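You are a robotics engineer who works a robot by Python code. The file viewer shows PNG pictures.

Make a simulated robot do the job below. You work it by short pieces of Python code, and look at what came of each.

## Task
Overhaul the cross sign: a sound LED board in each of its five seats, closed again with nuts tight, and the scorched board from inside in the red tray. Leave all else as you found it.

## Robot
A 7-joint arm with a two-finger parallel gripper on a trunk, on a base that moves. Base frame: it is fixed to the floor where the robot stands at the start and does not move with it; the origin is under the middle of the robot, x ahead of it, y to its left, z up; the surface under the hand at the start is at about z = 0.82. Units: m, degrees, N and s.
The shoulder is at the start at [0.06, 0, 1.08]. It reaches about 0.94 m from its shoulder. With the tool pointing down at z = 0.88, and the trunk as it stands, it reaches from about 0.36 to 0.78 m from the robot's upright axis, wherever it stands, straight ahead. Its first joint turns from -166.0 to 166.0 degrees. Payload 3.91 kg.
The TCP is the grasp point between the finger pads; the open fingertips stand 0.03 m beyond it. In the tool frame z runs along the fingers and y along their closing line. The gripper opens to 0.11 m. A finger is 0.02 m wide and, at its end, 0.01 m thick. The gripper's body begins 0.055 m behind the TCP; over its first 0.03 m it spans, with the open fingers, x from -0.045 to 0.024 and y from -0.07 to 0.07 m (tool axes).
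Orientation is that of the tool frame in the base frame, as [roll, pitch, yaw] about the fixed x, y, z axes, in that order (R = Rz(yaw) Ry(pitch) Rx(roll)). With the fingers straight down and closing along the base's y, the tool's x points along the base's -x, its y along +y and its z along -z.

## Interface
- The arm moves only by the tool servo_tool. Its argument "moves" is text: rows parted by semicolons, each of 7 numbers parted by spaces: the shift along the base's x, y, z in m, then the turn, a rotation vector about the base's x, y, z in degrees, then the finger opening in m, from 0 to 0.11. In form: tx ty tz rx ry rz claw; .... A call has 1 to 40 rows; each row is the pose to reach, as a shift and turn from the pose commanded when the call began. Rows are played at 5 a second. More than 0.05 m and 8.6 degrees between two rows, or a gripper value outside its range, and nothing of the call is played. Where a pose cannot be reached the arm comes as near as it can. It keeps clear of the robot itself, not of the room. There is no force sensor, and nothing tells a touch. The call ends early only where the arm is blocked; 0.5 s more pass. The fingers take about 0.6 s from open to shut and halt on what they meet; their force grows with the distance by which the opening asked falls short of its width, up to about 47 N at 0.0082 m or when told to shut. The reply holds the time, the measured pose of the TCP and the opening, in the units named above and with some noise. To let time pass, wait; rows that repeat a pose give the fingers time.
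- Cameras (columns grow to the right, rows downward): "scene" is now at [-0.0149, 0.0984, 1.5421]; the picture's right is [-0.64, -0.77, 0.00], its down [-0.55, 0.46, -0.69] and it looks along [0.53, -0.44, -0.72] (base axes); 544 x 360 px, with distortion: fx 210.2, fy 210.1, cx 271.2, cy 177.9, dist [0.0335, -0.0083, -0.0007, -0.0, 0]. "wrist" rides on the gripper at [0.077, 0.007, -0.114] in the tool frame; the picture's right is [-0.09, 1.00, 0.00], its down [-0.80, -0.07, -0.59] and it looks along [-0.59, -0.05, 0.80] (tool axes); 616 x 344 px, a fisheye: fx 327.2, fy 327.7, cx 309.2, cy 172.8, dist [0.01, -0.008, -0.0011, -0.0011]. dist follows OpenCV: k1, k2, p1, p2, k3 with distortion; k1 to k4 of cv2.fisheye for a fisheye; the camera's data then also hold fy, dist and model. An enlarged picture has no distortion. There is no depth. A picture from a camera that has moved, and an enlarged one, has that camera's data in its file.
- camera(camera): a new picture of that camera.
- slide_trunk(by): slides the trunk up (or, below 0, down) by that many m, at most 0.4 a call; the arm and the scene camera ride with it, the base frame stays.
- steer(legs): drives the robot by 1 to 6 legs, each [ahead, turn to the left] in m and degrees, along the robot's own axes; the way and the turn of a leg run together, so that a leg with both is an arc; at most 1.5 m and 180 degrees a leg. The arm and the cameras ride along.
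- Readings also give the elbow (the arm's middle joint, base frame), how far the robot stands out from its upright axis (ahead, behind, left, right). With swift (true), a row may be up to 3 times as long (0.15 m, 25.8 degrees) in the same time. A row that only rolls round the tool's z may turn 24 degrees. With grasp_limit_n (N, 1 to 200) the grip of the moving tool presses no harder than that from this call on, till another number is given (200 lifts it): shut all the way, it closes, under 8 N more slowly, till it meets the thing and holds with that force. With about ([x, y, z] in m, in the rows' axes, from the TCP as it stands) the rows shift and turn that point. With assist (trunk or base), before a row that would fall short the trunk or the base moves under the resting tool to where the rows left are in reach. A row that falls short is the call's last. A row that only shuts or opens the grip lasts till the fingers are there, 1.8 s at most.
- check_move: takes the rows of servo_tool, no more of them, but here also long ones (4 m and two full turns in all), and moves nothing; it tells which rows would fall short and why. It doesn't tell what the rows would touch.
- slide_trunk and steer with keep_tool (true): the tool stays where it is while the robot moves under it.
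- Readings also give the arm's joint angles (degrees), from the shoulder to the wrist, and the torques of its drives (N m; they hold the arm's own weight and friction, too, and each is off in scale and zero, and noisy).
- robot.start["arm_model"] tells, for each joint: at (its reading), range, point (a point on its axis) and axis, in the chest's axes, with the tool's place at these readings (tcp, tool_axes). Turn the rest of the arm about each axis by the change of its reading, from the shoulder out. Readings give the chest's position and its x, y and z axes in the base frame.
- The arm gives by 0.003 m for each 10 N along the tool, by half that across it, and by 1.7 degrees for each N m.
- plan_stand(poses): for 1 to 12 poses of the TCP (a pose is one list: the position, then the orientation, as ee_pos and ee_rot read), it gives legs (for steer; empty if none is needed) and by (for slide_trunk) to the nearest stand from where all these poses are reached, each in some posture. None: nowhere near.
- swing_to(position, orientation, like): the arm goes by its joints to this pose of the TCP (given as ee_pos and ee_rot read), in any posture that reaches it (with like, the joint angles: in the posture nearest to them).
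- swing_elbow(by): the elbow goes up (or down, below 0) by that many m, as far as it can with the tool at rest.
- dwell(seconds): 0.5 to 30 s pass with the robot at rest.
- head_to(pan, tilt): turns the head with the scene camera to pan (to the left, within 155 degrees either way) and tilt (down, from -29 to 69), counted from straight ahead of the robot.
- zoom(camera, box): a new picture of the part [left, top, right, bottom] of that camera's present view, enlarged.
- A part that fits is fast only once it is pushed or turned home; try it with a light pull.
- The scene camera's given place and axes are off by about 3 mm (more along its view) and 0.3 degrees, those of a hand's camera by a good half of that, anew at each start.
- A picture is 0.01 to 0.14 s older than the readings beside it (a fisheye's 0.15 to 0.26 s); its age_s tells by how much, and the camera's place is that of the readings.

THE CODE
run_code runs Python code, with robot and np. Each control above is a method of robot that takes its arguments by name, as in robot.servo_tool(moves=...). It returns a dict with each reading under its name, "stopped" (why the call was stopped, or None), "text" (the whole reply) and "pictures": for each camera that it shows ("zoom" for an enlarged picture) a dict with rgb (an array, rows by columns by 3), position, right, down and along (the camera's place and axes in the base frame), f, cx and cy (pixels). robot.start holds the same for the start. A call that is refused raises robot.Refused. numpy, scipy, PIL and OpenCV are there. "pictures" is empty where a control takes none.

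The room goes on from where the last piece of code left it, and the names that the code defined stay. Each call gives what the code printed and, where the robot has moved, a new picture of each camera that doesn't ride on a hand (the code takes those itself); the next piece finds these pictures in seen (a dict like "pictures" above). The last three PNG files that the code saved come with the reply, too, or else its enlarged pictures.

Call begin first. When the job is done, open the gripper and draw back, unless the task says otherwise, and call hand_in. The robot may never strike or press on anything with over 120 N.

Request:
begin()

```text
The code runs in /workdir/runs/start0.
time: 0.0
ee_pos: [0.3666, -0.3183, 0.9682]
ee_rot: [-180.0, 0.0, 180.0]
gripper_width: 0.11
joint angles: [60.9, 24.4, 18.0, 115.8, -11.2, 41.4, -36.0]
joint torques: [1.04, -17.39, 0.08, -7.5, 0.24, 0.04, 0.11]
elbow: [0.163, -0.1585, 1.41]
trunk travel left (down, up): [-0.525, 0.085]
robot x, y, heading: [0.0053, 0.0004, 0.0]
stands out: [0.428, 0.25, 0.258, 0.388]
chest position: [0.0011, -0.0007, 1.0787]
chest axes: [[1.0, 0.0, 0.0], [0.0, 1.0, 0.0001], [0.0, -0.0001, 1.0]]
head pan, tilt: [-39.9, 46.3]
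at 0 s; pictures: scene
```

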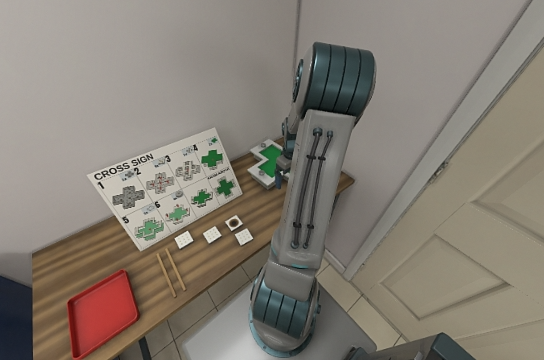

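```python
from PIL import Image
import json
print({k:v for k,v in robot.start.items() if k not in('pictures',)})
def save(p,name,s=1):
    im=Image.fromarray(p['rgb'])
    if s!=1: im=im.resize((int(im.width*s),int(im.height*s)),Image.LANCZOS)
    im.save(name)
r=robot.zoom(camera='scene',box=[80,120,250,255]); p=r['pictures']['zoom']; print(p['rgb'].shape,{k:v for k,v in p.items() if k!='rgb'}); save(p,'a.png',2)
r=robot.zoom(camera='scene',box=[150,200,270,300]); save(r['pictures']['zoom'],'b.png',2)
r=robot.camera(camera='wrist'); p=r['pictures']['wrist'];print({k:v for k,v in p.items() if k!='rgb'}); save(p,'c.png',2)
```

```text
{'stopped': None, 'text': 'time: 0.0\nee_pos: [0.3666, -0.3183, 0.9682]\nee_rot: [-180.0, 0.0, 180.0]\ngripper_width: 0.11\njoint angles: [60.9, 24.4, 18.0, 115.8, -11.2, 41.4, -36.0]\njoint torques: [1.04, -17.39, 0.08, -7.5, 0.24, 0.04, 0.11]\nelbow: [0.163, -0.1585, 1.41]\ntrunk travel left (down, up): [-0.525, 0.085]\nrobot x, y, heading: [0.0053, 0.0004, 0.0]\nstands out: [0.428, 0.25, 0.258, 0.388]\nchest position: [0.0011, -0.0007, 1.0787]\nchest axes: [[1.0, 0.0, 0.0], [0.0, 1.0, 0.0001], [0.0, -0.0001, 1.0]]\nhead pan, tilt: [-39.9, 46.3]', 'time': 0.0, 'ee_pos': [0.3666, -0.3183, 0.9682], 'ee_rot': [-180.0, 0.0, 180.0], 'gripper_width': 0.11, 'joint angles': [60.9, 24.4, 18.0, 115.8, -11.2, 41.4, -36.0], 'joint torques': [1.04, -17.39, 0.08, -7.5, 0.24, 0.04, 0.11], 'elbow': [0.163, -0.1585, 1.41], 'trunk travel left (down, up)': [-0.525, 0.085], 'robot x, y, heading': [0.0053, 0.0004, 0.0], 'stands out': [0.428, 0.25, 0.258, 0.388], 'chest position': [0.0011, -0.0007, 1.0787], 'chest axes': [[1.0, 0.0, 0.0], [0.0, 1.0, 0.0001], [0.0, -0.0001, 1.0]], 'head pan, tilt': [-39.9, 46.3], 'arm_model': {'at': [60.9, 24.44, 18.04, 115.81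, -11.18, 41.36, -35.95], 'range': [[-164.0, 164.0], [-84.0, 118.0], [-147.0, 147.0], [2.0, 147.0], [-164.0, 164.0], [-115.0, 115.0], [-172.0, 172.0]], 'point': [[0.06, 0.0, -0.1599], [0.06, 0.0001, 0.0001], [0.0829, -0.0412, 0.1039], [0.1626, -0.1602, 0.3312], [0.2407, -0.2259, 0.2716], [0.3681, -0.3183, 0.093], [0.3681, -0.3183, 0.023]], 'axis': [[0.0, -0.0001, -1.0], [0.8738, 0.4863, 0.0], [0.2012, -0.3615, 0.9104], [0.6937, 0.7088, 0.1281], [0.5351, -0.388, -0.7505], [0.587, 0.8096, 0.0], [0.0001, -0.0001, -1.0]], 'slides': [False, False, False, False, False, False, False], 'tcp': [0.3681, -0.3183, -0.112], 'tool_axes': [[-1.0, -0.0001, -0.0001], [-0.0001, 1.0, -0.0001], [0.0001, -0.0001, -1.0]]}}
(358, 544, 3) {'position': array([-0.0149,  0.0984,  1.5421]), 'right': array([-0.6419, -0.7668,  0.    ]), 'down': array([-0.5544,  0.4642, -0.6907]), 'along': array([ 0.5296, -0.4434, -0.7231]), 'f': 559.8, 'cx': 549.3, 'cy': 153.7, 'age_s': 0.042}
{'position': array([ 0.2905, -0.3107,  1.0816]), 'right': array([ 0.088 ,  0.9961, -0.0016]), 'down': array([ 0.8009, -0.0698,  0.5947]), 'along': array([ 0.5922, -0.0537, -0.804 ]), 'f': 327.2, 'cx': 309.2, 'cy': 172.8, 'fy': 327.7, 'dist': array([ 0.01  , -0.008 , -0.0011, -0.0011]), 'model': 'fisheye', 'age_s': 0.22}
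at 0 s; pictures: a.png, b.png, c.png
```

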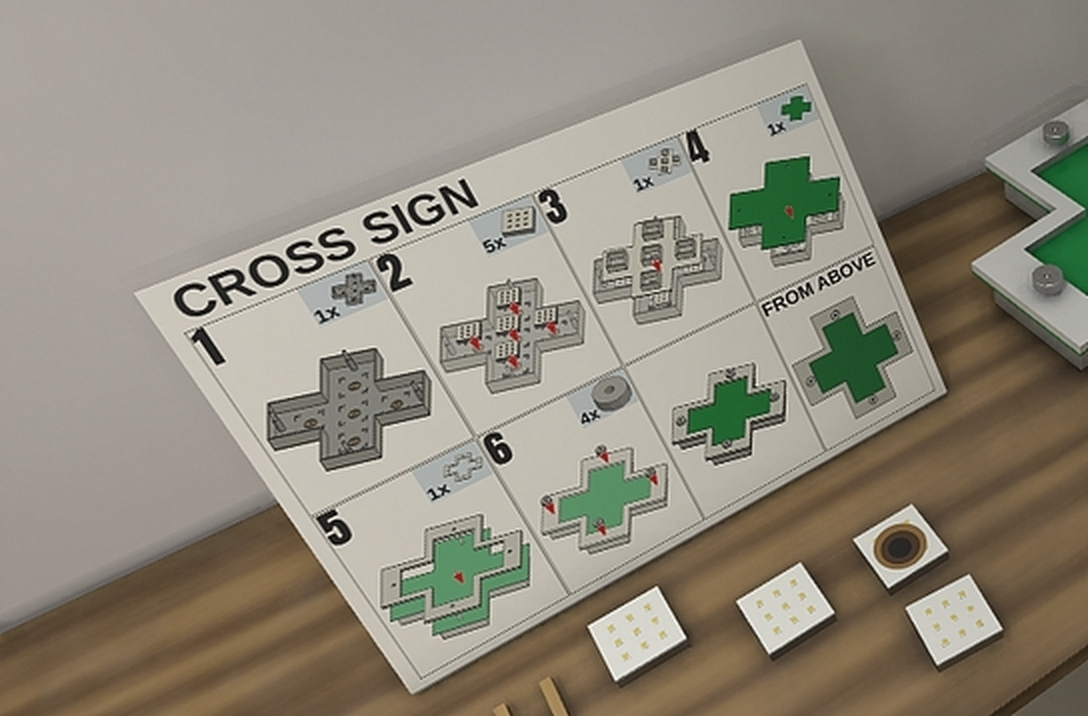

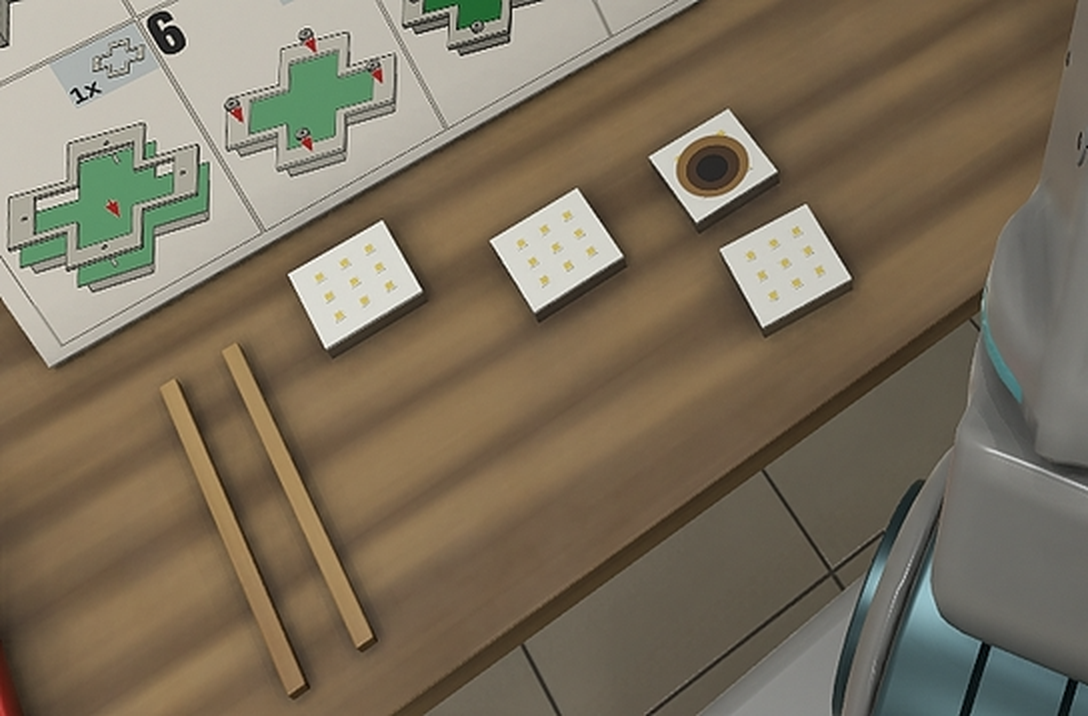

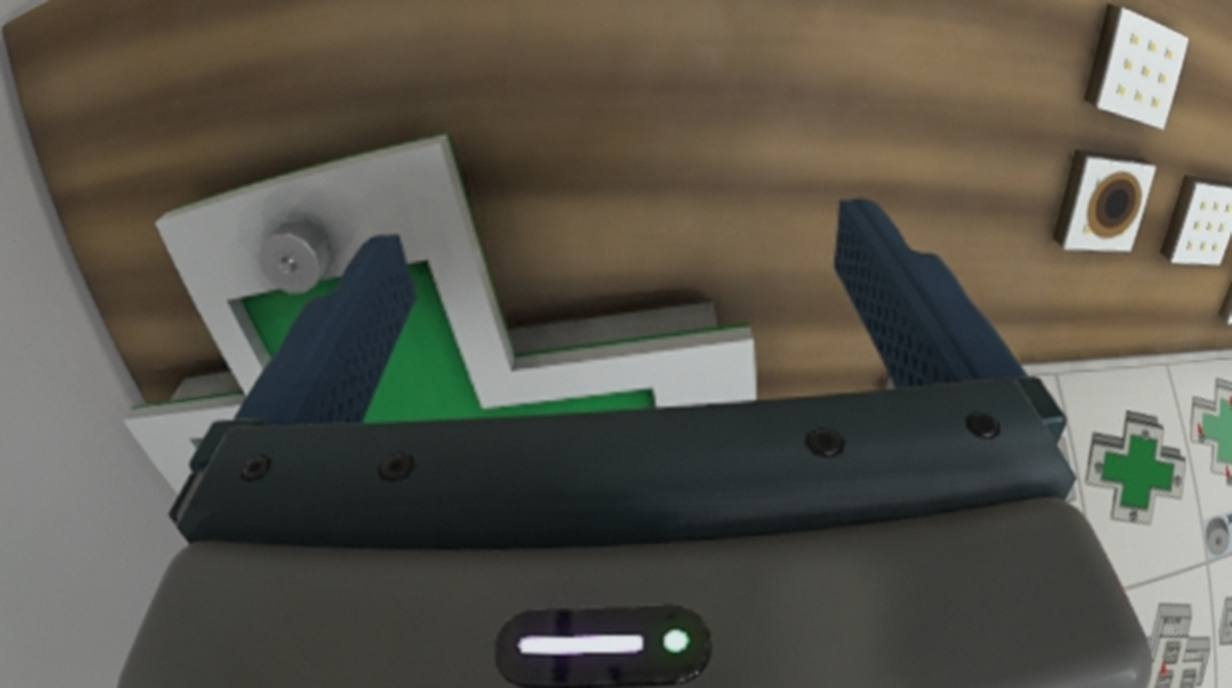

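```python
r=robot.zoom(camera='scene',box=[100,158,180,215]); save(r['pictures']['zoom'],'a.png',2.5)
r=robot.zoom(camera='scene',box=[160,130,235,185]); save(r['pictures']['zoom'],'b.png',2.5)
r=robot.zoom(camera='scene',box=[120,185,210,250]); save(r['pictures']['zoom'],'c.png',2.5)
```

```text
at 0 s; pictures: a.png, b.png, c.png
```

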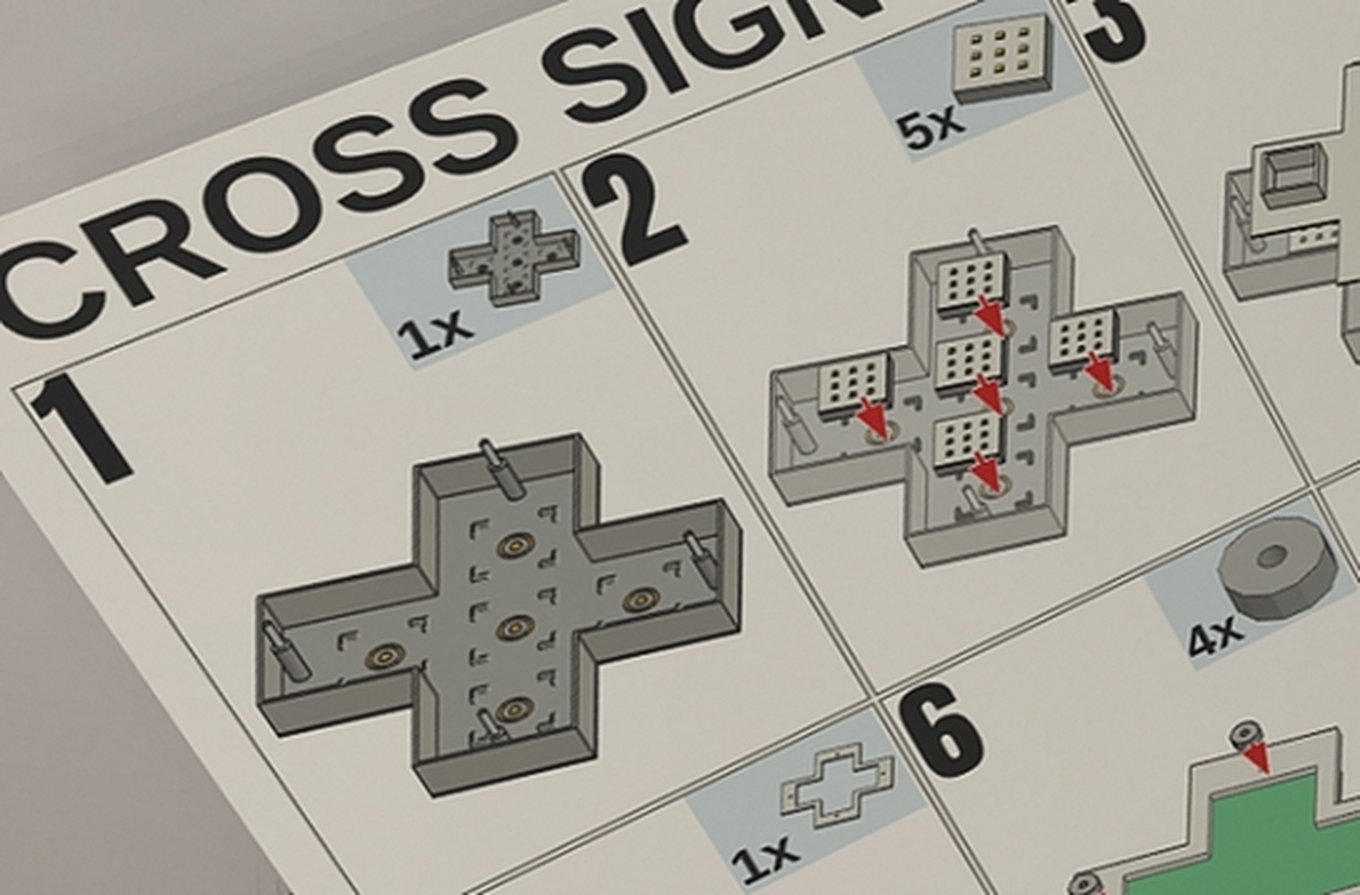

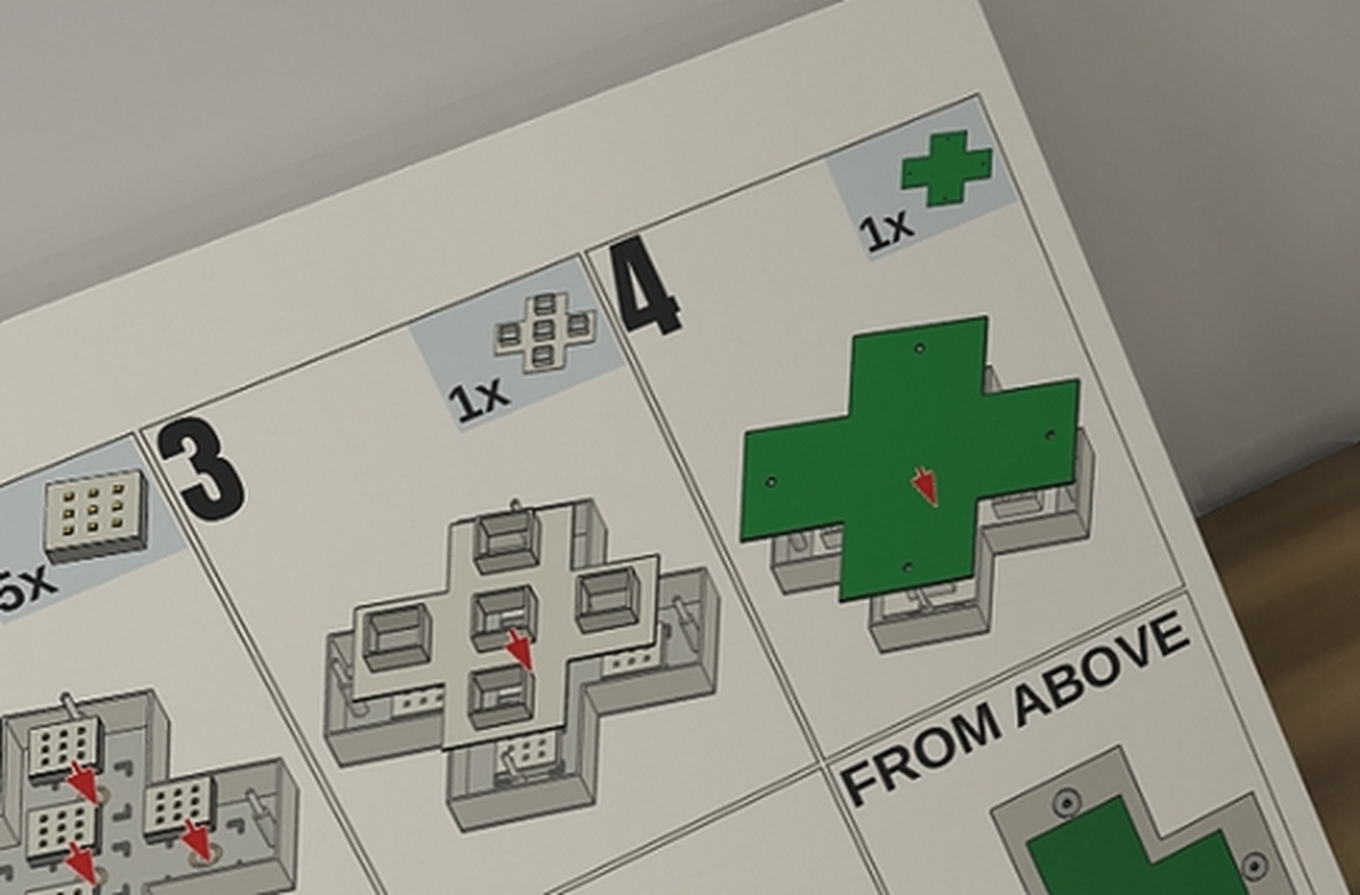

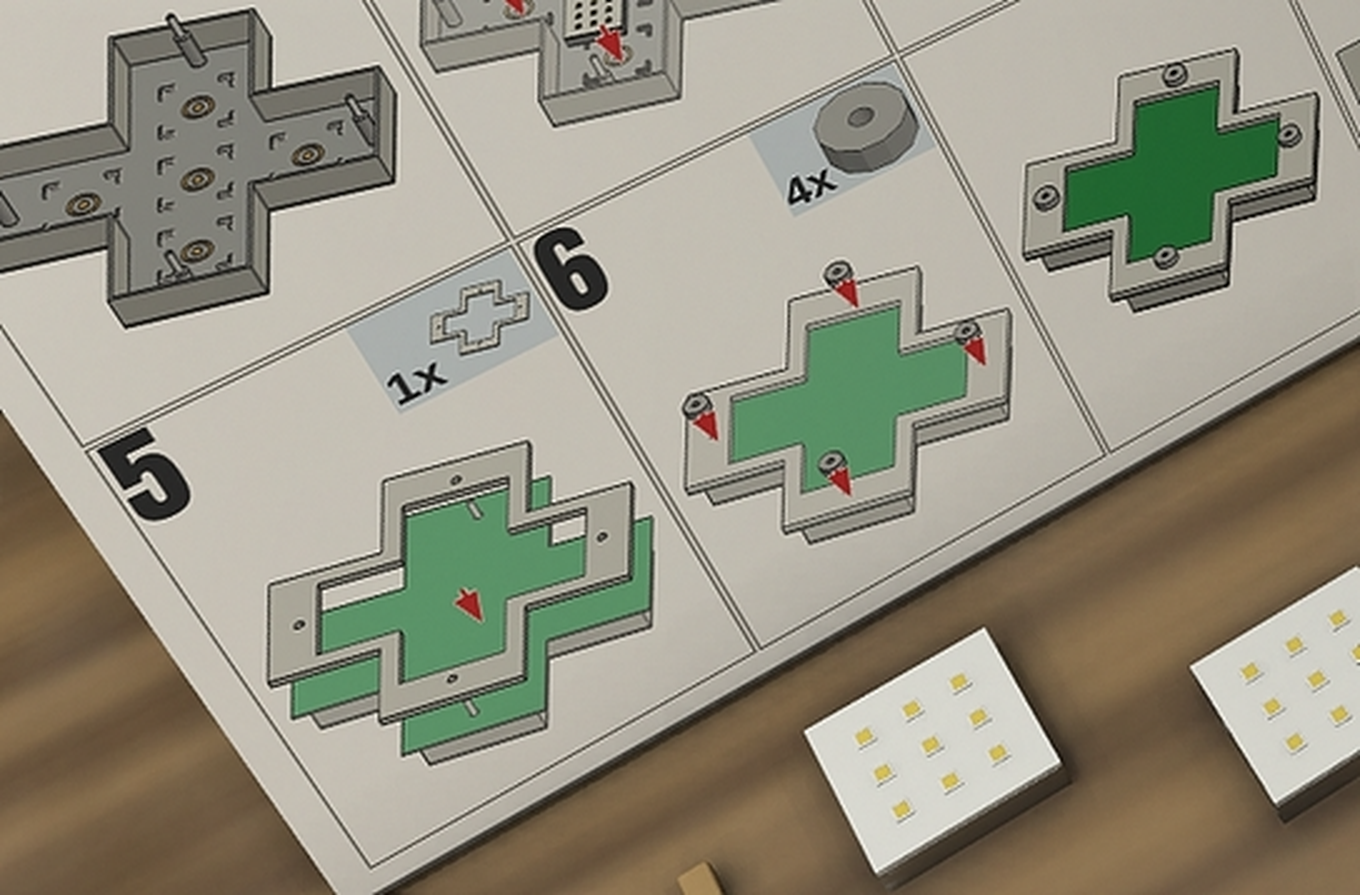

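```python
import cv2
from scipy.spatial.transform import Rotation as Rot
np.set_printoptions(precision=4,suppress=True,linewidth=150)
def ray(p,uv):
    uv=np.atleast_2d(np.array(uv,float))
    fx=p['f']; fy=p.get('fy',fx)
    K=np.array([[fx,0,p['cx']],[0,fy,p['cy']],[0,0,1.]])
    if p.get('model')=='fisheye':
        xd=(uv[:,0]-p['cx'])/fx; yd=(uv[:,1]-p['cy'])/fy
        rd=np.hypot(xd,yd); k=p['dist']; th=rd.copy()
        for i in range(10):
            th=rd/(1+k[0]*th**2+k[1]*th**4+k[2]*th**6+k[3]*th**8)
        s=np.sin(th)/np.maximum(rd,1e-9)
        c=np.stack([xd*s,yd*s,np.cos(th)],1)
    else:
        if p.get('dist') is not None:
            n=cv2.undistortPoints(uv.reshape(-1,1,2),K,np.array(p['dist'],float)).reshape(-1,2)
        else:
            n=np.stack([(uv[:,0]-p['cx'])/fx,(uv[:,1]-p['cy'])/fy],1)
        c=np.c_[n,np.ones(len(n))]
    M=np.array([p['right'],p['down'],p['along']])
    d=c@M
    return d/np.linalg.norm(d,axis=1,keepdims=True)
def hit(p,uv,z):
    d=ray(p,uv); o=np.array(p['position'])
    t=(z-o[2])/d[:,2]
    return (o+d*t[:,None]).squeeze()
def proj(p,P):
    P=np.atleast_2d(np.array(P,float))
    M=np.array([p['right'],p['down'],p['along']])
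    c=(P-np.array(p['position']))@np.linalg.inv(M)
    fx=p['f']; fy=p.get('fy',fx)
    if p.get('model')=='fisheye':
        r=np.hypot(c[:,0],c[:,1]); th=np.arctan2(r,c[:,2]); k=p['dist']
        rd=th*(1+k[0]*th**2+k[1]*th**4+k[2]*th**6+k[3]*th**8)
        return np.stack([p['cx']+fx*rd*c[:,0]/np.maximum(r,1e-12),p['cy']+fy*rd*c[:,1]/np.maximum(r,1e-12)],1).squeeze()
    x=c[:,0]/c[:,2]; y=c[:,1]/c[:,2]
    if p.get('dist') is not None:
        k1,k2,p1,p2,k3=p['dist']; r2=x*x+y*y; g=1+k1*r2+k2*r2**2+k3*r2**3
        x,y=x*g+2*p1*x*y+p2*(r2+2*x*x), y*g+p1*(r2+2*y*y)+2*p2*x*y
    return np.stack([p['cx']+fx*x,p['cy']+fy*y],1).squeeze()
def tri(lst):
    A=np.zeros((3,3));b=np.zeros(3)
    for p,uv in lst:
        d=ray(p,uv)[0];M=np.eye(3)-np.outer(d,d);A+=M;b+=M@np.array(p['position'])
    X=np.linalg.solve(A,b)
    return X,[float(np.linalg.norm(np.cross(X-np.array(p['position']),ray(p,uv)[0]))) for p,uv in lst]
S0=robot.start['pictures']['scene']
print({k:v for k,v in S0.items() if k!='rgb'})
W0=robot.camera(camera='wrist')['pictures']['wrist']
for n,uv in dict(tl=(32,253),tr=(355,180),b1=(184,239),b2=(211,234),sc=(233,222),b3=(244,236),tray1=(68,300),tray2=(126,270),tray3=(138,318),tray4=(75,358),s1a=(158,253),s1b=(176,297),s2a=(167,250),s2b=(185,290),cardl=(141,251),cardr=(243,195),front=(140,338),front2=(268,244)).items():
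    print(n,hit(S0,uv,0.82))
print(tri([(S0,(233.5,222)),(W0,(1115/2,205/2))]))
print(tri([(S0,(244,236)),(W0,(1146/2,70/2))]))
for z in (0.86,0.88):
  print(hit(W0,np.array([(290,262),(447,137),(158,222),(515,370),(755,340),(125,420)])/2,z))
```

```text
{'position': array([-0.0149,  0.0984,  1.5421]), 'right': array([-0.6419, -0.7668,  0.    ]), 'down': array([-0.5544,  0.4642, -0.6907]), 'along': array([ 0.5296, -0.4434, -0.7231]), 'f': 210.2, 'cx': 271.2, 'cy': 177.9, 'fy': 210.1, 'dist': array([ 0.0335, -0.0083, -0.0007, -0.    ,  0.    ]), 'model': 'radial', 'age_s': 0.042}
tl [0.7691 0.5224 0.82  ]
tr [ 0.2516 -0.6364  0.82  ]
b1 [0.4812 0.1034 0.82  ]
b2 [0.4352 0.0177 0.82  ]
sc [ 0.426  -0.0739  0.82  ]
b3 [ 0.3483 -0.0726  0.82  ]
tray1 [0.5161 0.4489 0.82  ]
tray2 [0.4988 0.2945 0.82  ]
tray3 [0.3328 0.305  0.82  ]
tray4 [0.3462 0.4531 0.82  ]
s1a [0.4892 0.1946 0.82  ]
s1b [0.3146 0.2017 0.82  ]
s2a [0.4797 0.1667 0.82  ]
s2b [0.3153 0.1728 0.82  ]
cardl [0.535  0.2371 0.82  ]
cardr [ 0.5138 -0.1822  0.82  ]
front [0.2813 0.3145 0.82  ]
front2 [ 0.2658 -0.1214  0.82  ]
(array([ 0.4118, -0.0719,  0.8343]), [0.0036658134481498093, 0.0036658134481496575])
(array([ 0.3392, -0.0697,  0.8335]), [0.0021040677840365816, 0.0021040677840366757])
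[[ 0.3984 -0.4588  0.86  ]
 [ 0.3562 -0.3783  0.86  ]
 [ 0.3689 -0.5212  0.86  ]
 [ 0.463  -0.3717  0.86  ]
 [ 0.4558 -0.2675  0.86  ]
 [ 0.4827 -0.6194  0.86  ]]
[[ 0.3887 -0.4455  0.88  ]
 [ 0.3503 -0.3722  0.88  ]
 [ 0.3619 -0.5022  0.88  ]
 [ 0.4474 -0.3662  0.88  ]
 [ 0.4409 -0.2714  0.88  ]
 [ 0.4653 -0.5915  0.88  ]]
at 0 s; pictures: none, as the robot has not moved
```

```python
def Rm(rpy): return Rot.from_euler('xyz',rpy,degrees=True)
RD=Rm([180,0,180])
def Rdown(yaw=0): return Rot.from_euler('z',yaw,degrees=True)*RD
class St: pass
C=St(); C.p=np.array([0.3666,-0.3183,0.9682]); C.R=RD; C.g=0.11; C.last=None
def upd(r):
    C.last=r
    return r
def info(r=None):
    r=r or C.last
    print('t',r['time'],'pos',r['ee_pos'],'rot',r['ee_rot'],'w',r['gripper_width'],'q',r['joint angles'],'tau',r['joint torques'],'stop',r['stopped'])
def sync(r=None):
    r=r or C.last
    C.p=np.array(r['ee_pos']); C.R=Rm(r['ee_rot'])
def rowsfor(wps,step=0.04,astep=8.0):
    # wps: list of (p,R,g)
    out=[]; p0,R0,g0=C.p,C.R,C.g
    for (p,R,g) in wps:
        p=p0 if p is None else np.array(p,float); R=R0 if R is None else R; g=g0 if g is None else g
        rv=(R*R0.inv()).as_rotvec()
        n=max(1,int(np.ceil(np.linalg.norm(p-p0)/step-1e-6)),int(np.ceil(np.degrees(np.linalg.norm(rv))/astep-1e-6)))
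        for i in range(1,n+1):
            out.append((p0+(p-p0)*i/n, Rot.from_rotvec(rv*i/n)*R0, g))
        p0,R0,g0=p,R,g
    return out
def fmt(rows):
    return '; '.join(' '.join('%.5f'%v for v in list(p-C.p)+list((R*C.R.inv()).as_rotvec(degrees=True))+[g]) for p,R,g in rows)
def play(rows,**kw):
    r=None
    while rows:
        # keep the turn of one call under 170 degrees
        n=0
        while n<min(40,len(rows)) and (n==0 or (rows[n][1]*C.R.inv()).magnitude()<np.radians(170)): n+=1
        ch,rows=rows[:n],rows[n:]
        r=upd(robot.servo_tool(moves=fmt(ch),**kw))
        C.p,C.R,C.g=ch[-1]
        err=np.linalg.norm(np.array(r['ee_pos'])-C.p); ea=np.degrees((Rm(r['ee_rot'])*C.R.inv()).magnitude())
        if r['stopped']:
            print('STOPPED',r['text']); sync(r); return r
        if err>0.004 or ea>2: print('off by',np.array(r['ee_pos'])-C.p,ea)
    return r
def go(p=None,R=None,g=None,step=0.04,astep=8.0,**kw):
    return play(rowsfor([(p,R,g)],step,astep),**kw)
def path(wps,step=0.04,astep=8.0,**kw): return play(rowsfor(wps,step,astep),**kw)
def chk(wps):
    r=robot.check_move(moves=fmt(wps)); print(r['text'])
def wr(): return robot.camera(camera='wrist')['pictures']['wrist']
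def sc(): return robot.camera(camera='scene')['pictures']['scene']
def zm(cam,box): return robot.zoom(camera=cam,box=[int(round(b)) for b in box])['pictures']['zoom']
r=go([0.42,-0.33,1.08]); print(r['text']); print(r.keys())
W1=wr(); save(W1,'a.png',2)
```

```text
time: 1.3
ee_pos: [0.4222, -0.3293, 1.0807]
ee_rot: [-180.0, 0.0, 180.0]
gripper_width: 0.11
joint angles: [57.8, 20.9, 19.6, 99.3, -7.8, 61.1, -35.6]
joint torques: [0.34, -17.78, 0.24, -10.0, 0.24, 0.19, 0.14]
elbow: [0.1624, -0.1375, 1.4194]
joints allow a turn about the tool's z of: [220.0, -180.0]
trunk travel left (down, up): [-0.525, 0.085]
robot x, y, heading: [0.0053, 0.0004, 0.0]
stands out: [0.478, 0.25, 0.258, 0.399]
chest position: [0.0011, -0.0007, 1.0787]
chest axes: [[1.0, 0.0, 0.0], [0.0, 1.0, 0.0001], [0.0, -0.0001, 1.0]]
head pan, tilt: [-39.9, 46.3]
dict_keys(['stopped', 'text', 'time', 'ee_pos', 'ee_rot', 'gripper_width', 'joint angles', 'joint torques', 'elbow', "joints allow a turn about the tool's z of", 'trunk travel left (down, up)', 'robot x, y, heading', 'stands out', 'chest position', 'chest axes', 'head pan, tilt', 'pictures'])
at 1 s; pictures: scene, a.png
```

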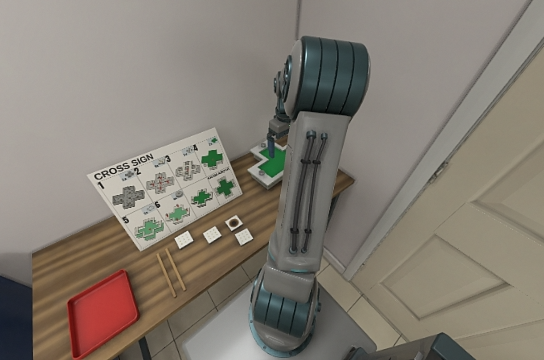

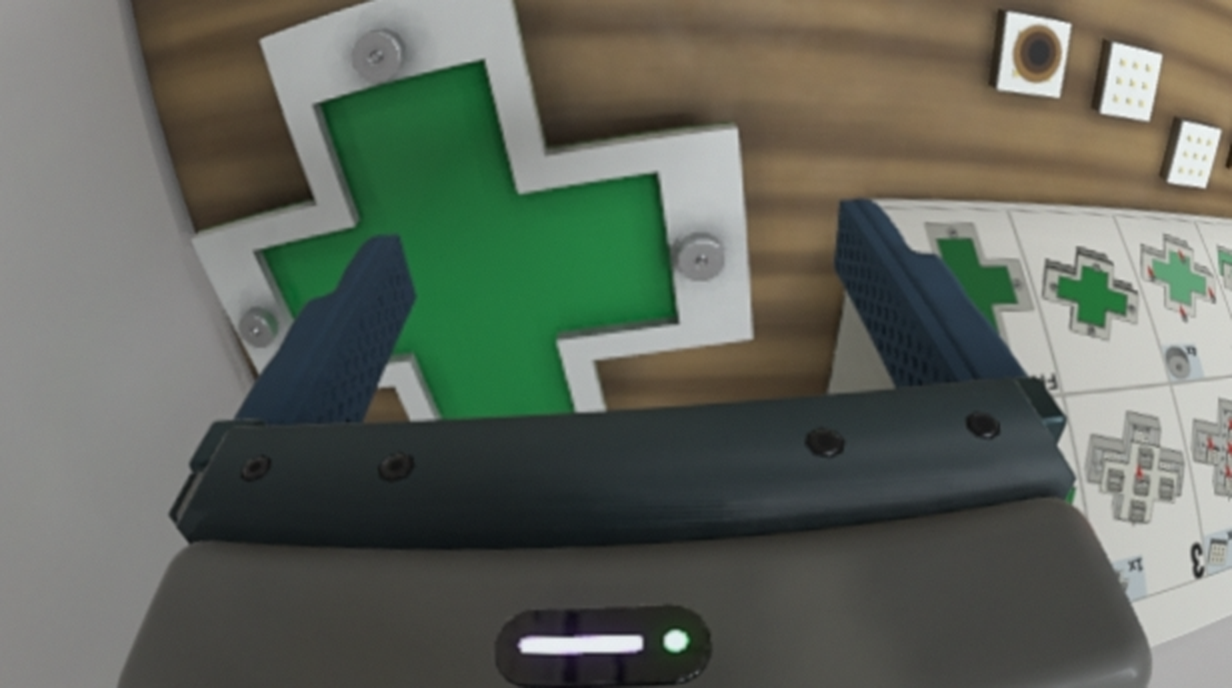

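```python
L=[];L2=[]
for i in range(8):
    r=robot.camera(camera='wrist'); p=r['pictures']['wrist']
    print(r.get('ee_pos'),r.get('ee_rot'),p['position'],p['along'],r.get('time'))
for i in range(6):
    r=robot.dwell(seconds=0.5); print(r['ee_pos'],r['ee_rot'],r['joint angles'],r['joint torques'],r['chest position'],r['robot x, y, heading'])
go([0.54,-0.40,1.10]); W2=wr(); save(W2,'a.png',2); info()
go([0.62,-0.40,1.10]); W3=wr(); save(W3,'b.png',2); info()
```

```text
None None [ 0.3443 -0.3225  1.1958] [ 0.594  -0.0527 -0.8027] None
None None [ 0.3443 -0.3225  1.1958] [ 0.594  -0.0527 -0.8027] None
None None [ 0.3443 -0.3225  1.1958] [ 0.594  -0.0527 -0.8027] None
None None [ 0.3443 -0.3225  1.1958] [ 0.594  -0.0527 -0.8027] None
None None [ 0.3443 -0.3225  1.1958] [ 0.594  -0.0527 -0.8027] None
None None [ 0.3443 -0.3225  1.1958] [ 0.594  -0.0527 -0.8027] None
None None [ 0.3443 -0.3225  1.1958] [ 0.594  -0.0527 -0.8027] None
None None [ 0.3443 -0.3225  1.1958] [ 0.594  -0.0527 -0.8027] None
[0.4223, -0.3291, 1.0807] [-180.0, 0.0, 180.0] [57.8, 20.9, 19.6, 99.4, -7.8, 61.1, -35.6] [1.18, -18.04, -0.07, -9.27, 0.2, 0.0, 0.12] [0.0011, -0.0007, 1.0787] [0.0053, 0.0004, 0.0]
[0.4222, -0.3291, 1.0806] [-180.0, 0.0, 180.0] [57.8, 20.9, 19.6, 99.4, -7.8, 61.1, -35.6] [1.01, -17.99, 0.24, -9.59, 0.24, 0.04, 0.15] [0.0011, -0.0007, 1.0787] [0.0053, 0.0004, 0.0]
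[0.4222, -0.3291, 1.0806] [-180.0, 0.0, 180.0] [57.8, 20.9, 19.6, 99.4, -7.8, 61.1, -35.6] [1.07, -17.88, -0.22, -9.73, 0.22, 0.04, 0.1] [0.0011, -0.0007, 1.0787] [0.0053, 0.0004, 0.0]
[0.4222, -0.3291, 1.0806] [-180.0, 0.0, 180.0] [57.8, 20.9, 19.6, 99.4, -7.8, 61.1, -35.6] [1.19, -17.88, 0.26, -9.64, 0.22, 0.09, 0.11] [0.0011, -0.0007, 1.0787] [0.0053, 0.0004, 0.0]
[0.4222, -0.3291, 1.0806] [-180.0, 0.0, 180.0] [57.8, 20.9, 19.6, 99.4, -7.8, 61.1, -35.6] [1.12, -18.15, -0.25, -9.93, 0.22, 0.08, 0.13] [0.0011, -0.0007, 1.0787] [0.0053, 0.0004, 0.0]
[0.4222, -0.3291, 1.0806] [-180.0, 0.0, 180.0] [57.8, 20.9, 19.6, 99.4, -7.8, 61.1, -35.6] [0.78, -17.84, 0.05, -9.71, 0.23, 0.04, 0.15] [0.0011, -0.0007, 1.0787] [0.0053, 0.0004, 0.0]
t 5.6 pos [0.5413, -0.4004, 1.0963] rot [179.8, -0.1, 180.0] w 0.11 q [48.8, 41.6, 17.5, 62.3, -11.7, 77.9, -33.1] tau [1.3, -26.04, 0.41, -10.01, 0.2, 0.0, 0.16] stop None
t 6.4 pos [0.6217, -0.3985, 1.0984] rot [179.9, 0.0, -179.9] w 0.11 q [39.4, 58.3, 15.9, 29.6, -13.5, 93.1, -31.7] tau [1.57, -30.47, -0.34, -9.9, 0.19, 0.0, 0.14] stop None
at 6 s; pictures: scene, a.png, b.png
```

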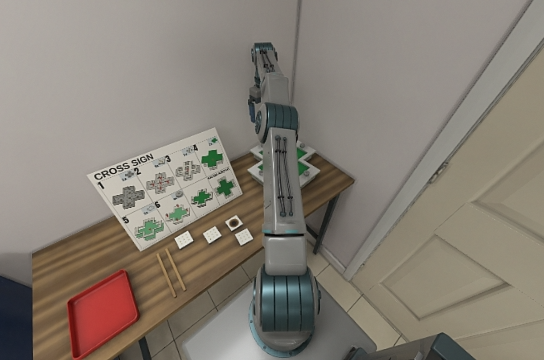

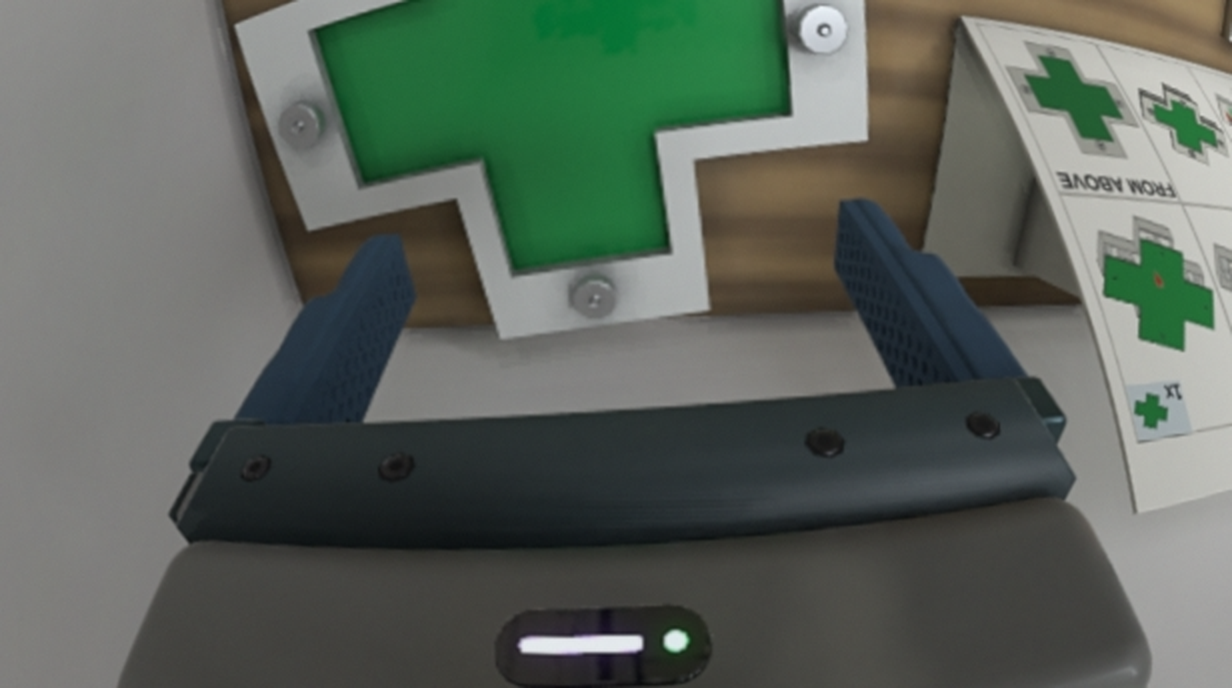

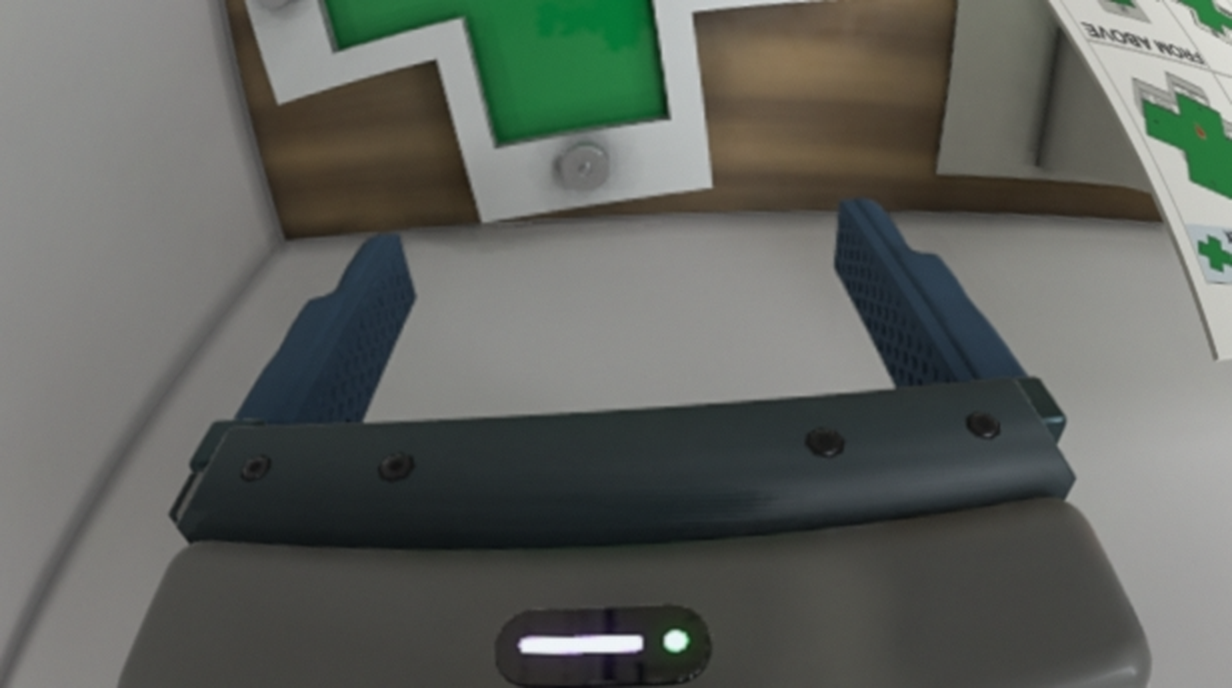

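```python
def T2(*l): 
    X,e=tri([(p,np.array(uv)/2-0.25) for p,uv in l]); return X,np.round(e,4)
print('near',T2((W0,(290,263)),(W1,(376,56))))
print('left',T2((W1,(701,259)),(W2,(824,30))))
print('right',T2((W1,(255,328)),(W2,(299,127))))
print('far',T2((W2,(593,299)),(W3,(584,167))))
print('c1',T2((W0,(158,222)),(W1,(261,40))))
print('c2',T2((W0,(752,338)),(W1,(737,128))))
print('c3',T2((W1,(753,338)),(W2,(868,139))))
print('c4',T2((W2,(709,309)),(W3,(713,187))))
print('c5',T2((W2,(501,339)),(W3,(482,222))))
print('c6',T2((W2,(308,231)),(W3,(278,104))))
print('c7',T2((W1,(193,238)),(W2,(236,24))))
print('tablecorner',hit(W3,(285/2,238/2),0.82),hit(W3,(1100/2,218/2),0.82),hit(W0,(3,14),0.82))
print('card top',T2((W2,(1136,511)),(W3,(1217,358))), 'card bottom',T2((W1,(872,201)),(W2,(962,16))))
go([0.40,-0.05,1.10]); info()
r=robot.head_to(pan=-42,tilt=42)
S1=sc(); save(zm('scene',[230,110,380,210]),'a.png',2.4)
W4=wr(); save(W4,'b.png',2)
```

```text
near (array([ 0.3906, -0.4483,  0.8764]), array([0.0001, 0.0001]))
left (array([ 0.519 , -0.2943,  0.8846]), array([0.0012, 0.0012]))
right (array([ 0.5396, -0.5757,  0.8844]), array([0.0001, 0.0001]))
far (array([ 0.6674, -0.4238,  0.8851]), array([0.0025, 0.0025]))
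c1 (array([ 0.3685, -0.5204,  0.8609]), array([0.0002, 0.0002]))
c2 (array([ 0.4544, -0.2691,  0.8599]), array([0., 0.]))
c3 (array([ 0.5829, -0.2624,  0.873 ]), array([0.0019, 0.0019]))
c4 (array([ 0.6908, -0.3538,  0.8699]), array([0.0027, 0.0027]))
c5 (array([ 0.7001, -0.488 ,  0.8716]), array([0.0021, 0.0021]))
c6 (array([ 0.6081, -0.5958,  0.8713]), array([0.0019, 0.0019]))
c7 (array([ 0.4742, -0.6046,  0.8738]), array([0.0004, 0.0004]))
tablecorner [ 0.7161 -0.651   0.82  ] [ 0.7433 -0.0267  0.82  ] [ 0.2504 -0.6284  0.82  ]
card top (array([ 0.6629, -0.1919,  1.0844]), array([0.0016, 0.0016])) card bottom (array([ 0.5181, -0.1767,  0.8179]), array([0.0048, 0.0048]))
t 9.2 pos [0.4017, -0.0508, 1.0973] rot [180.0, 0.1, -179.9] w 0.11 q [35.8, -1.2, 26.9, 124.1, 0.5, 56.9, -9.2] tau [1.41, -8.07, -1.38, -9.61, 0.29, 0.2, 0.12] stop None
at 10 s; pictures: scene, a.png, b.png
```

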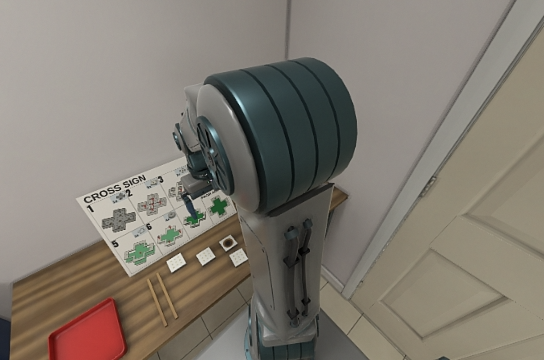

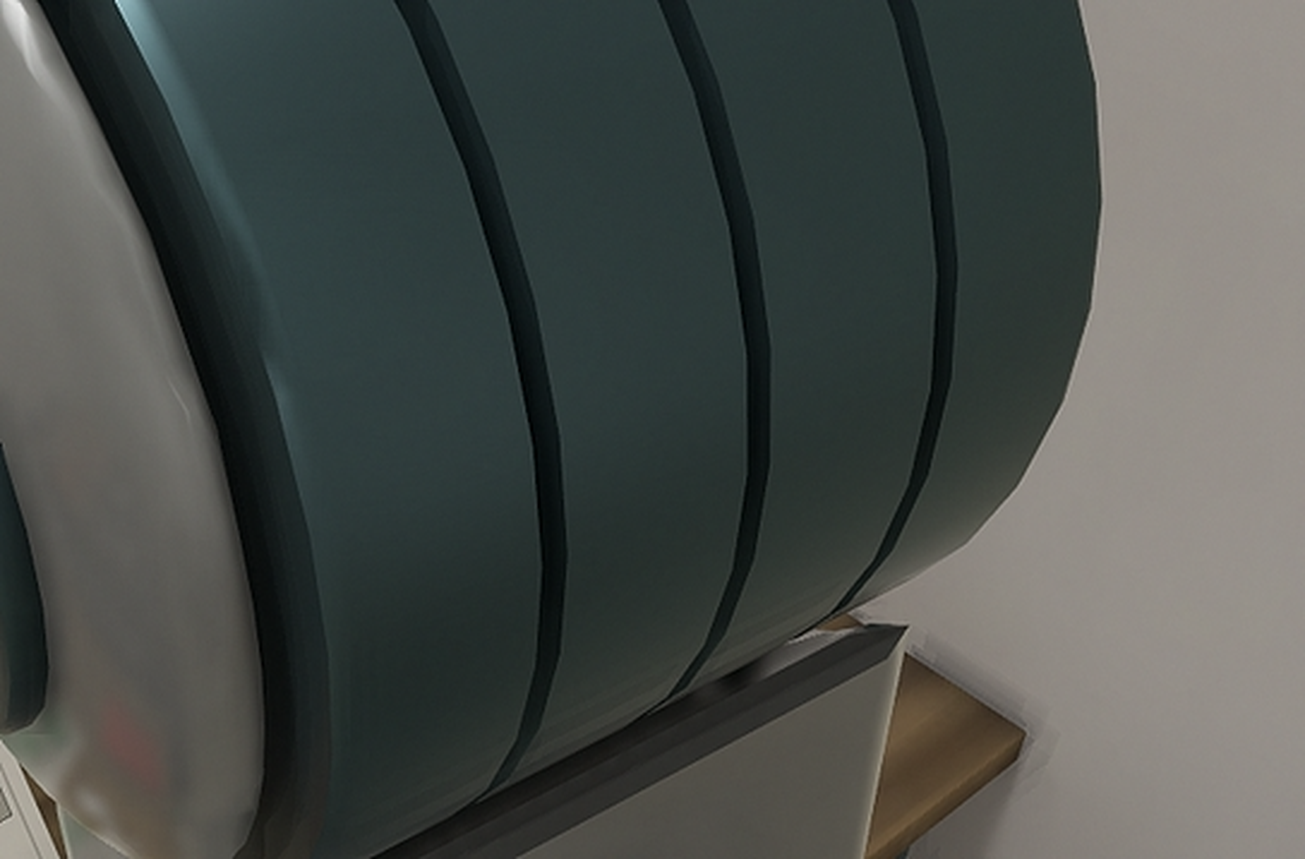

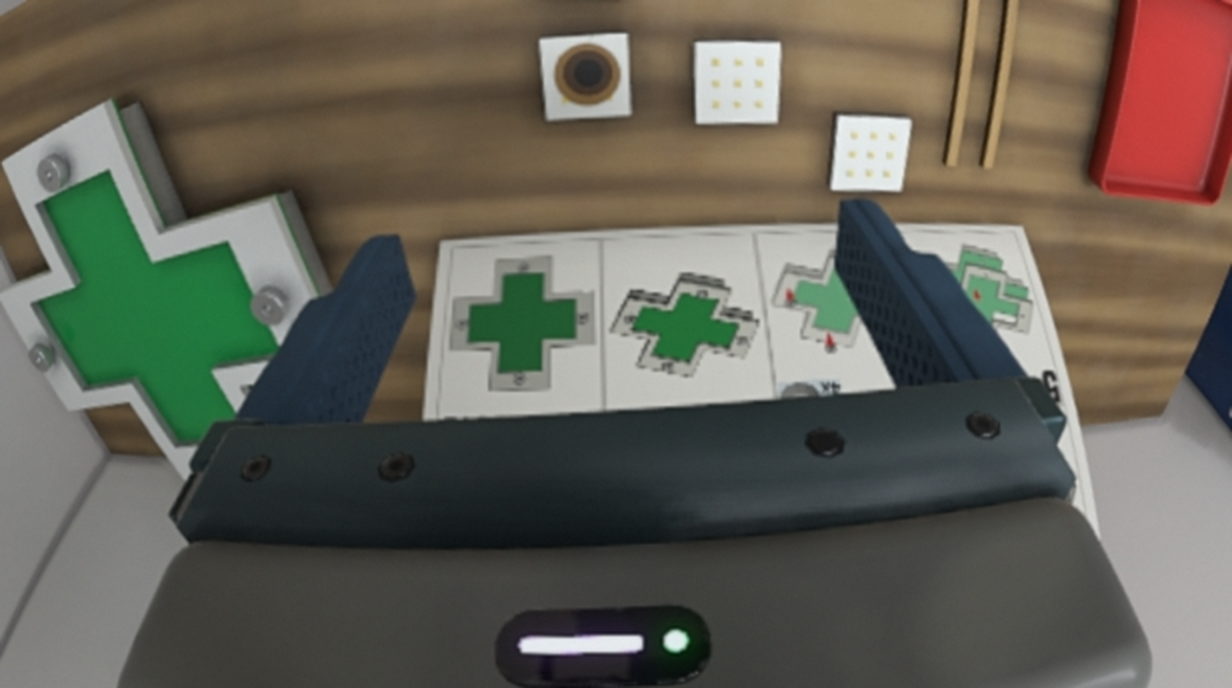

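```python
def az(p,uvs):
    d=ray(p,uvs); return np.array(p['position'])[:2], np.degrees(np.arctan2(d[:,1],d[:,0]))
for p,uvs in [(W3,np.array([(270,255),(150,407),(60,540),(10,640)])/2),(W4,np.array([(100,465),(50,545),(5,650)])/2),(S1,[(290,5),(288,50),(287,80)]),(S0,[(300,5),(297,40),(295,62)])]:
    print(az(p,uvs))
z=zm('scene',[250,0,330,60]); save(z,'a.png',1.5)
z=zm('wrist',[0,170,120,290]); save(z,'b.png',1.5)
z=zm('scene',[0,240,100,310]); save(z,'c.png',1.5)
```

```text
(array([ 0.5448, -0.3918]), array([-56.5897, -56.8014, -57.2119, -57.0457]))
(array([ 0.3242, -0.0453]), array([-57.5816, -57.6717, -57.012 ]))
(array([-0.0143,  0.0942]), array([-45.8839, -45.9164, -46.0269]))
(array([-0.0149,  0.0984]), array([-45.9588, -45.9033, -45.8331]))
at 10 s; pictures: a.png, b.png, c.png
```

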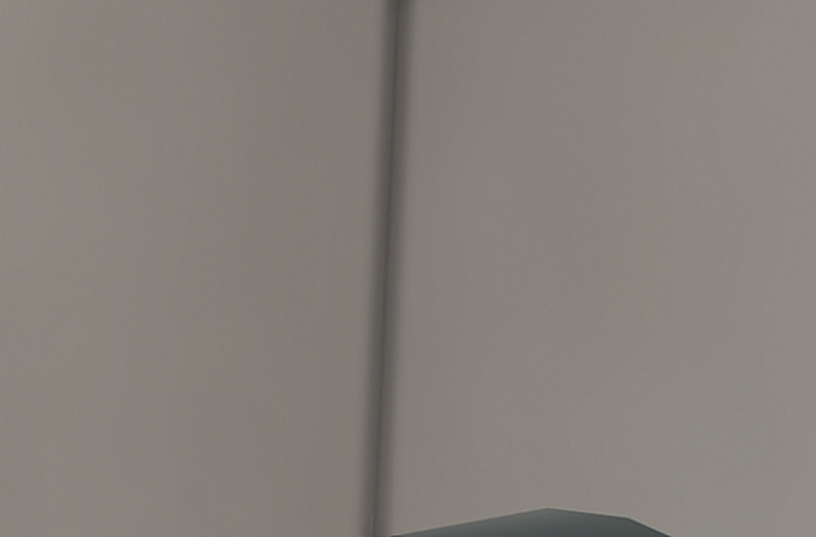

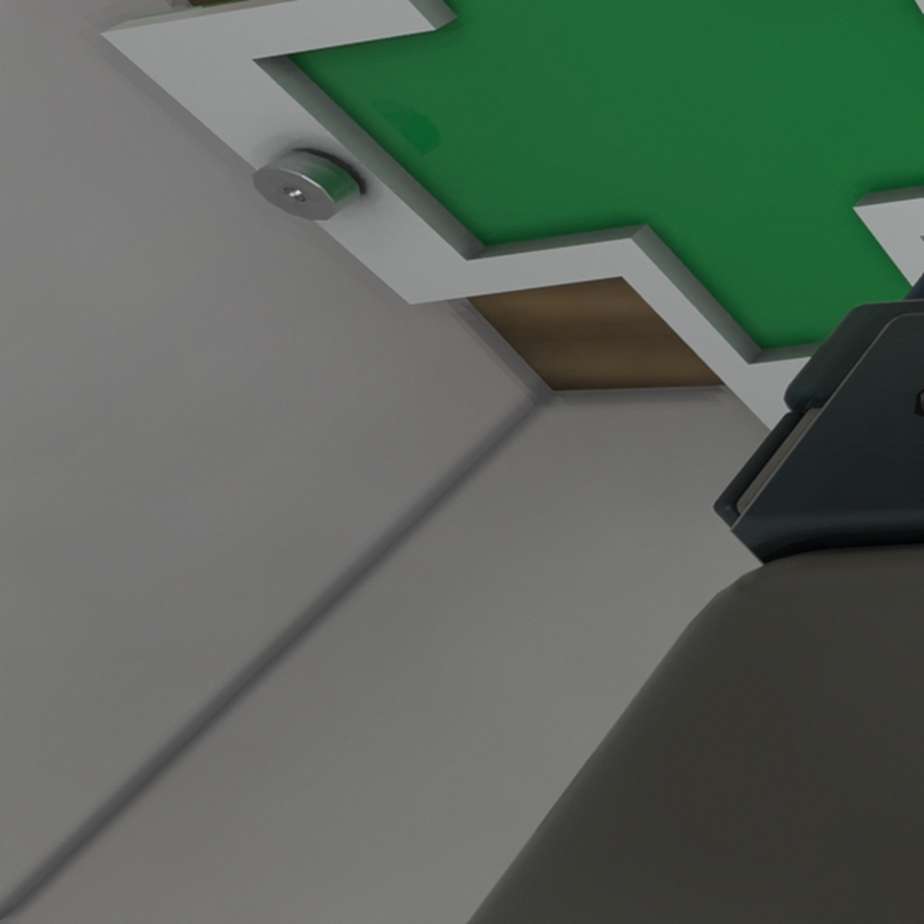

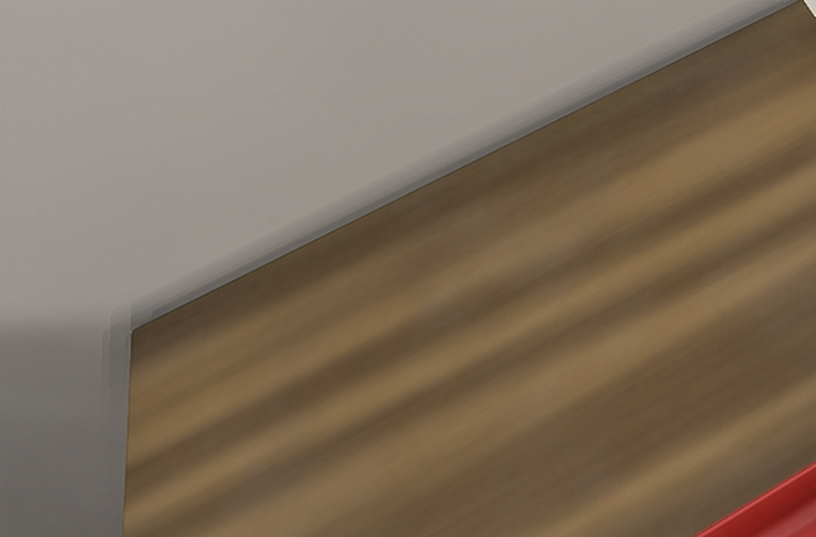

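```python
go([0.36,0.15,1.10]); robot.dwell(seconds=0.5); W5=wr(); save(W5,'a.png',2); info()
go([0.36,0.38,1.10]); robot.dwell(seconds=0.5); W6=wr(); save(W6,'b.png',2); info()
S2=sc()
print(proj(S2,[0.53,-0.435,0.87]))
u,v=proj(S2,[0.53,-0.435,0.86])
Z1=zm('scene',[u-48,v-32,u+48,v+32]); save(Z1,'c.png',2.5)
```

```text
t 12.0 pos [0.3619, 0.1502, 1.0987] rot [179.9, 0.0, -179.9] w 0.11 q [19.3, -3.3, 44.3, 124.9, 2.7, 57.4, 23.6] tau [1.53, -5.79, -1.29, -8.93, 0.29, -0.07, 0.13] stop None
t 14.2 pos [0.3622, 0.3799, 1.1007] rot [-179.9, 0.0, 180.0] w 0.11 q [-12.7, 25.9, 51.5, 98.2, -21.9, 66.7, 70.4] tau [1.36, -16.14, 1.96, -9.27, 0.28, -0.01, 0.11] stop None
[277.2932 177.1401]
at 15 s; pictures: scene, a.png, b.png, c.png
```

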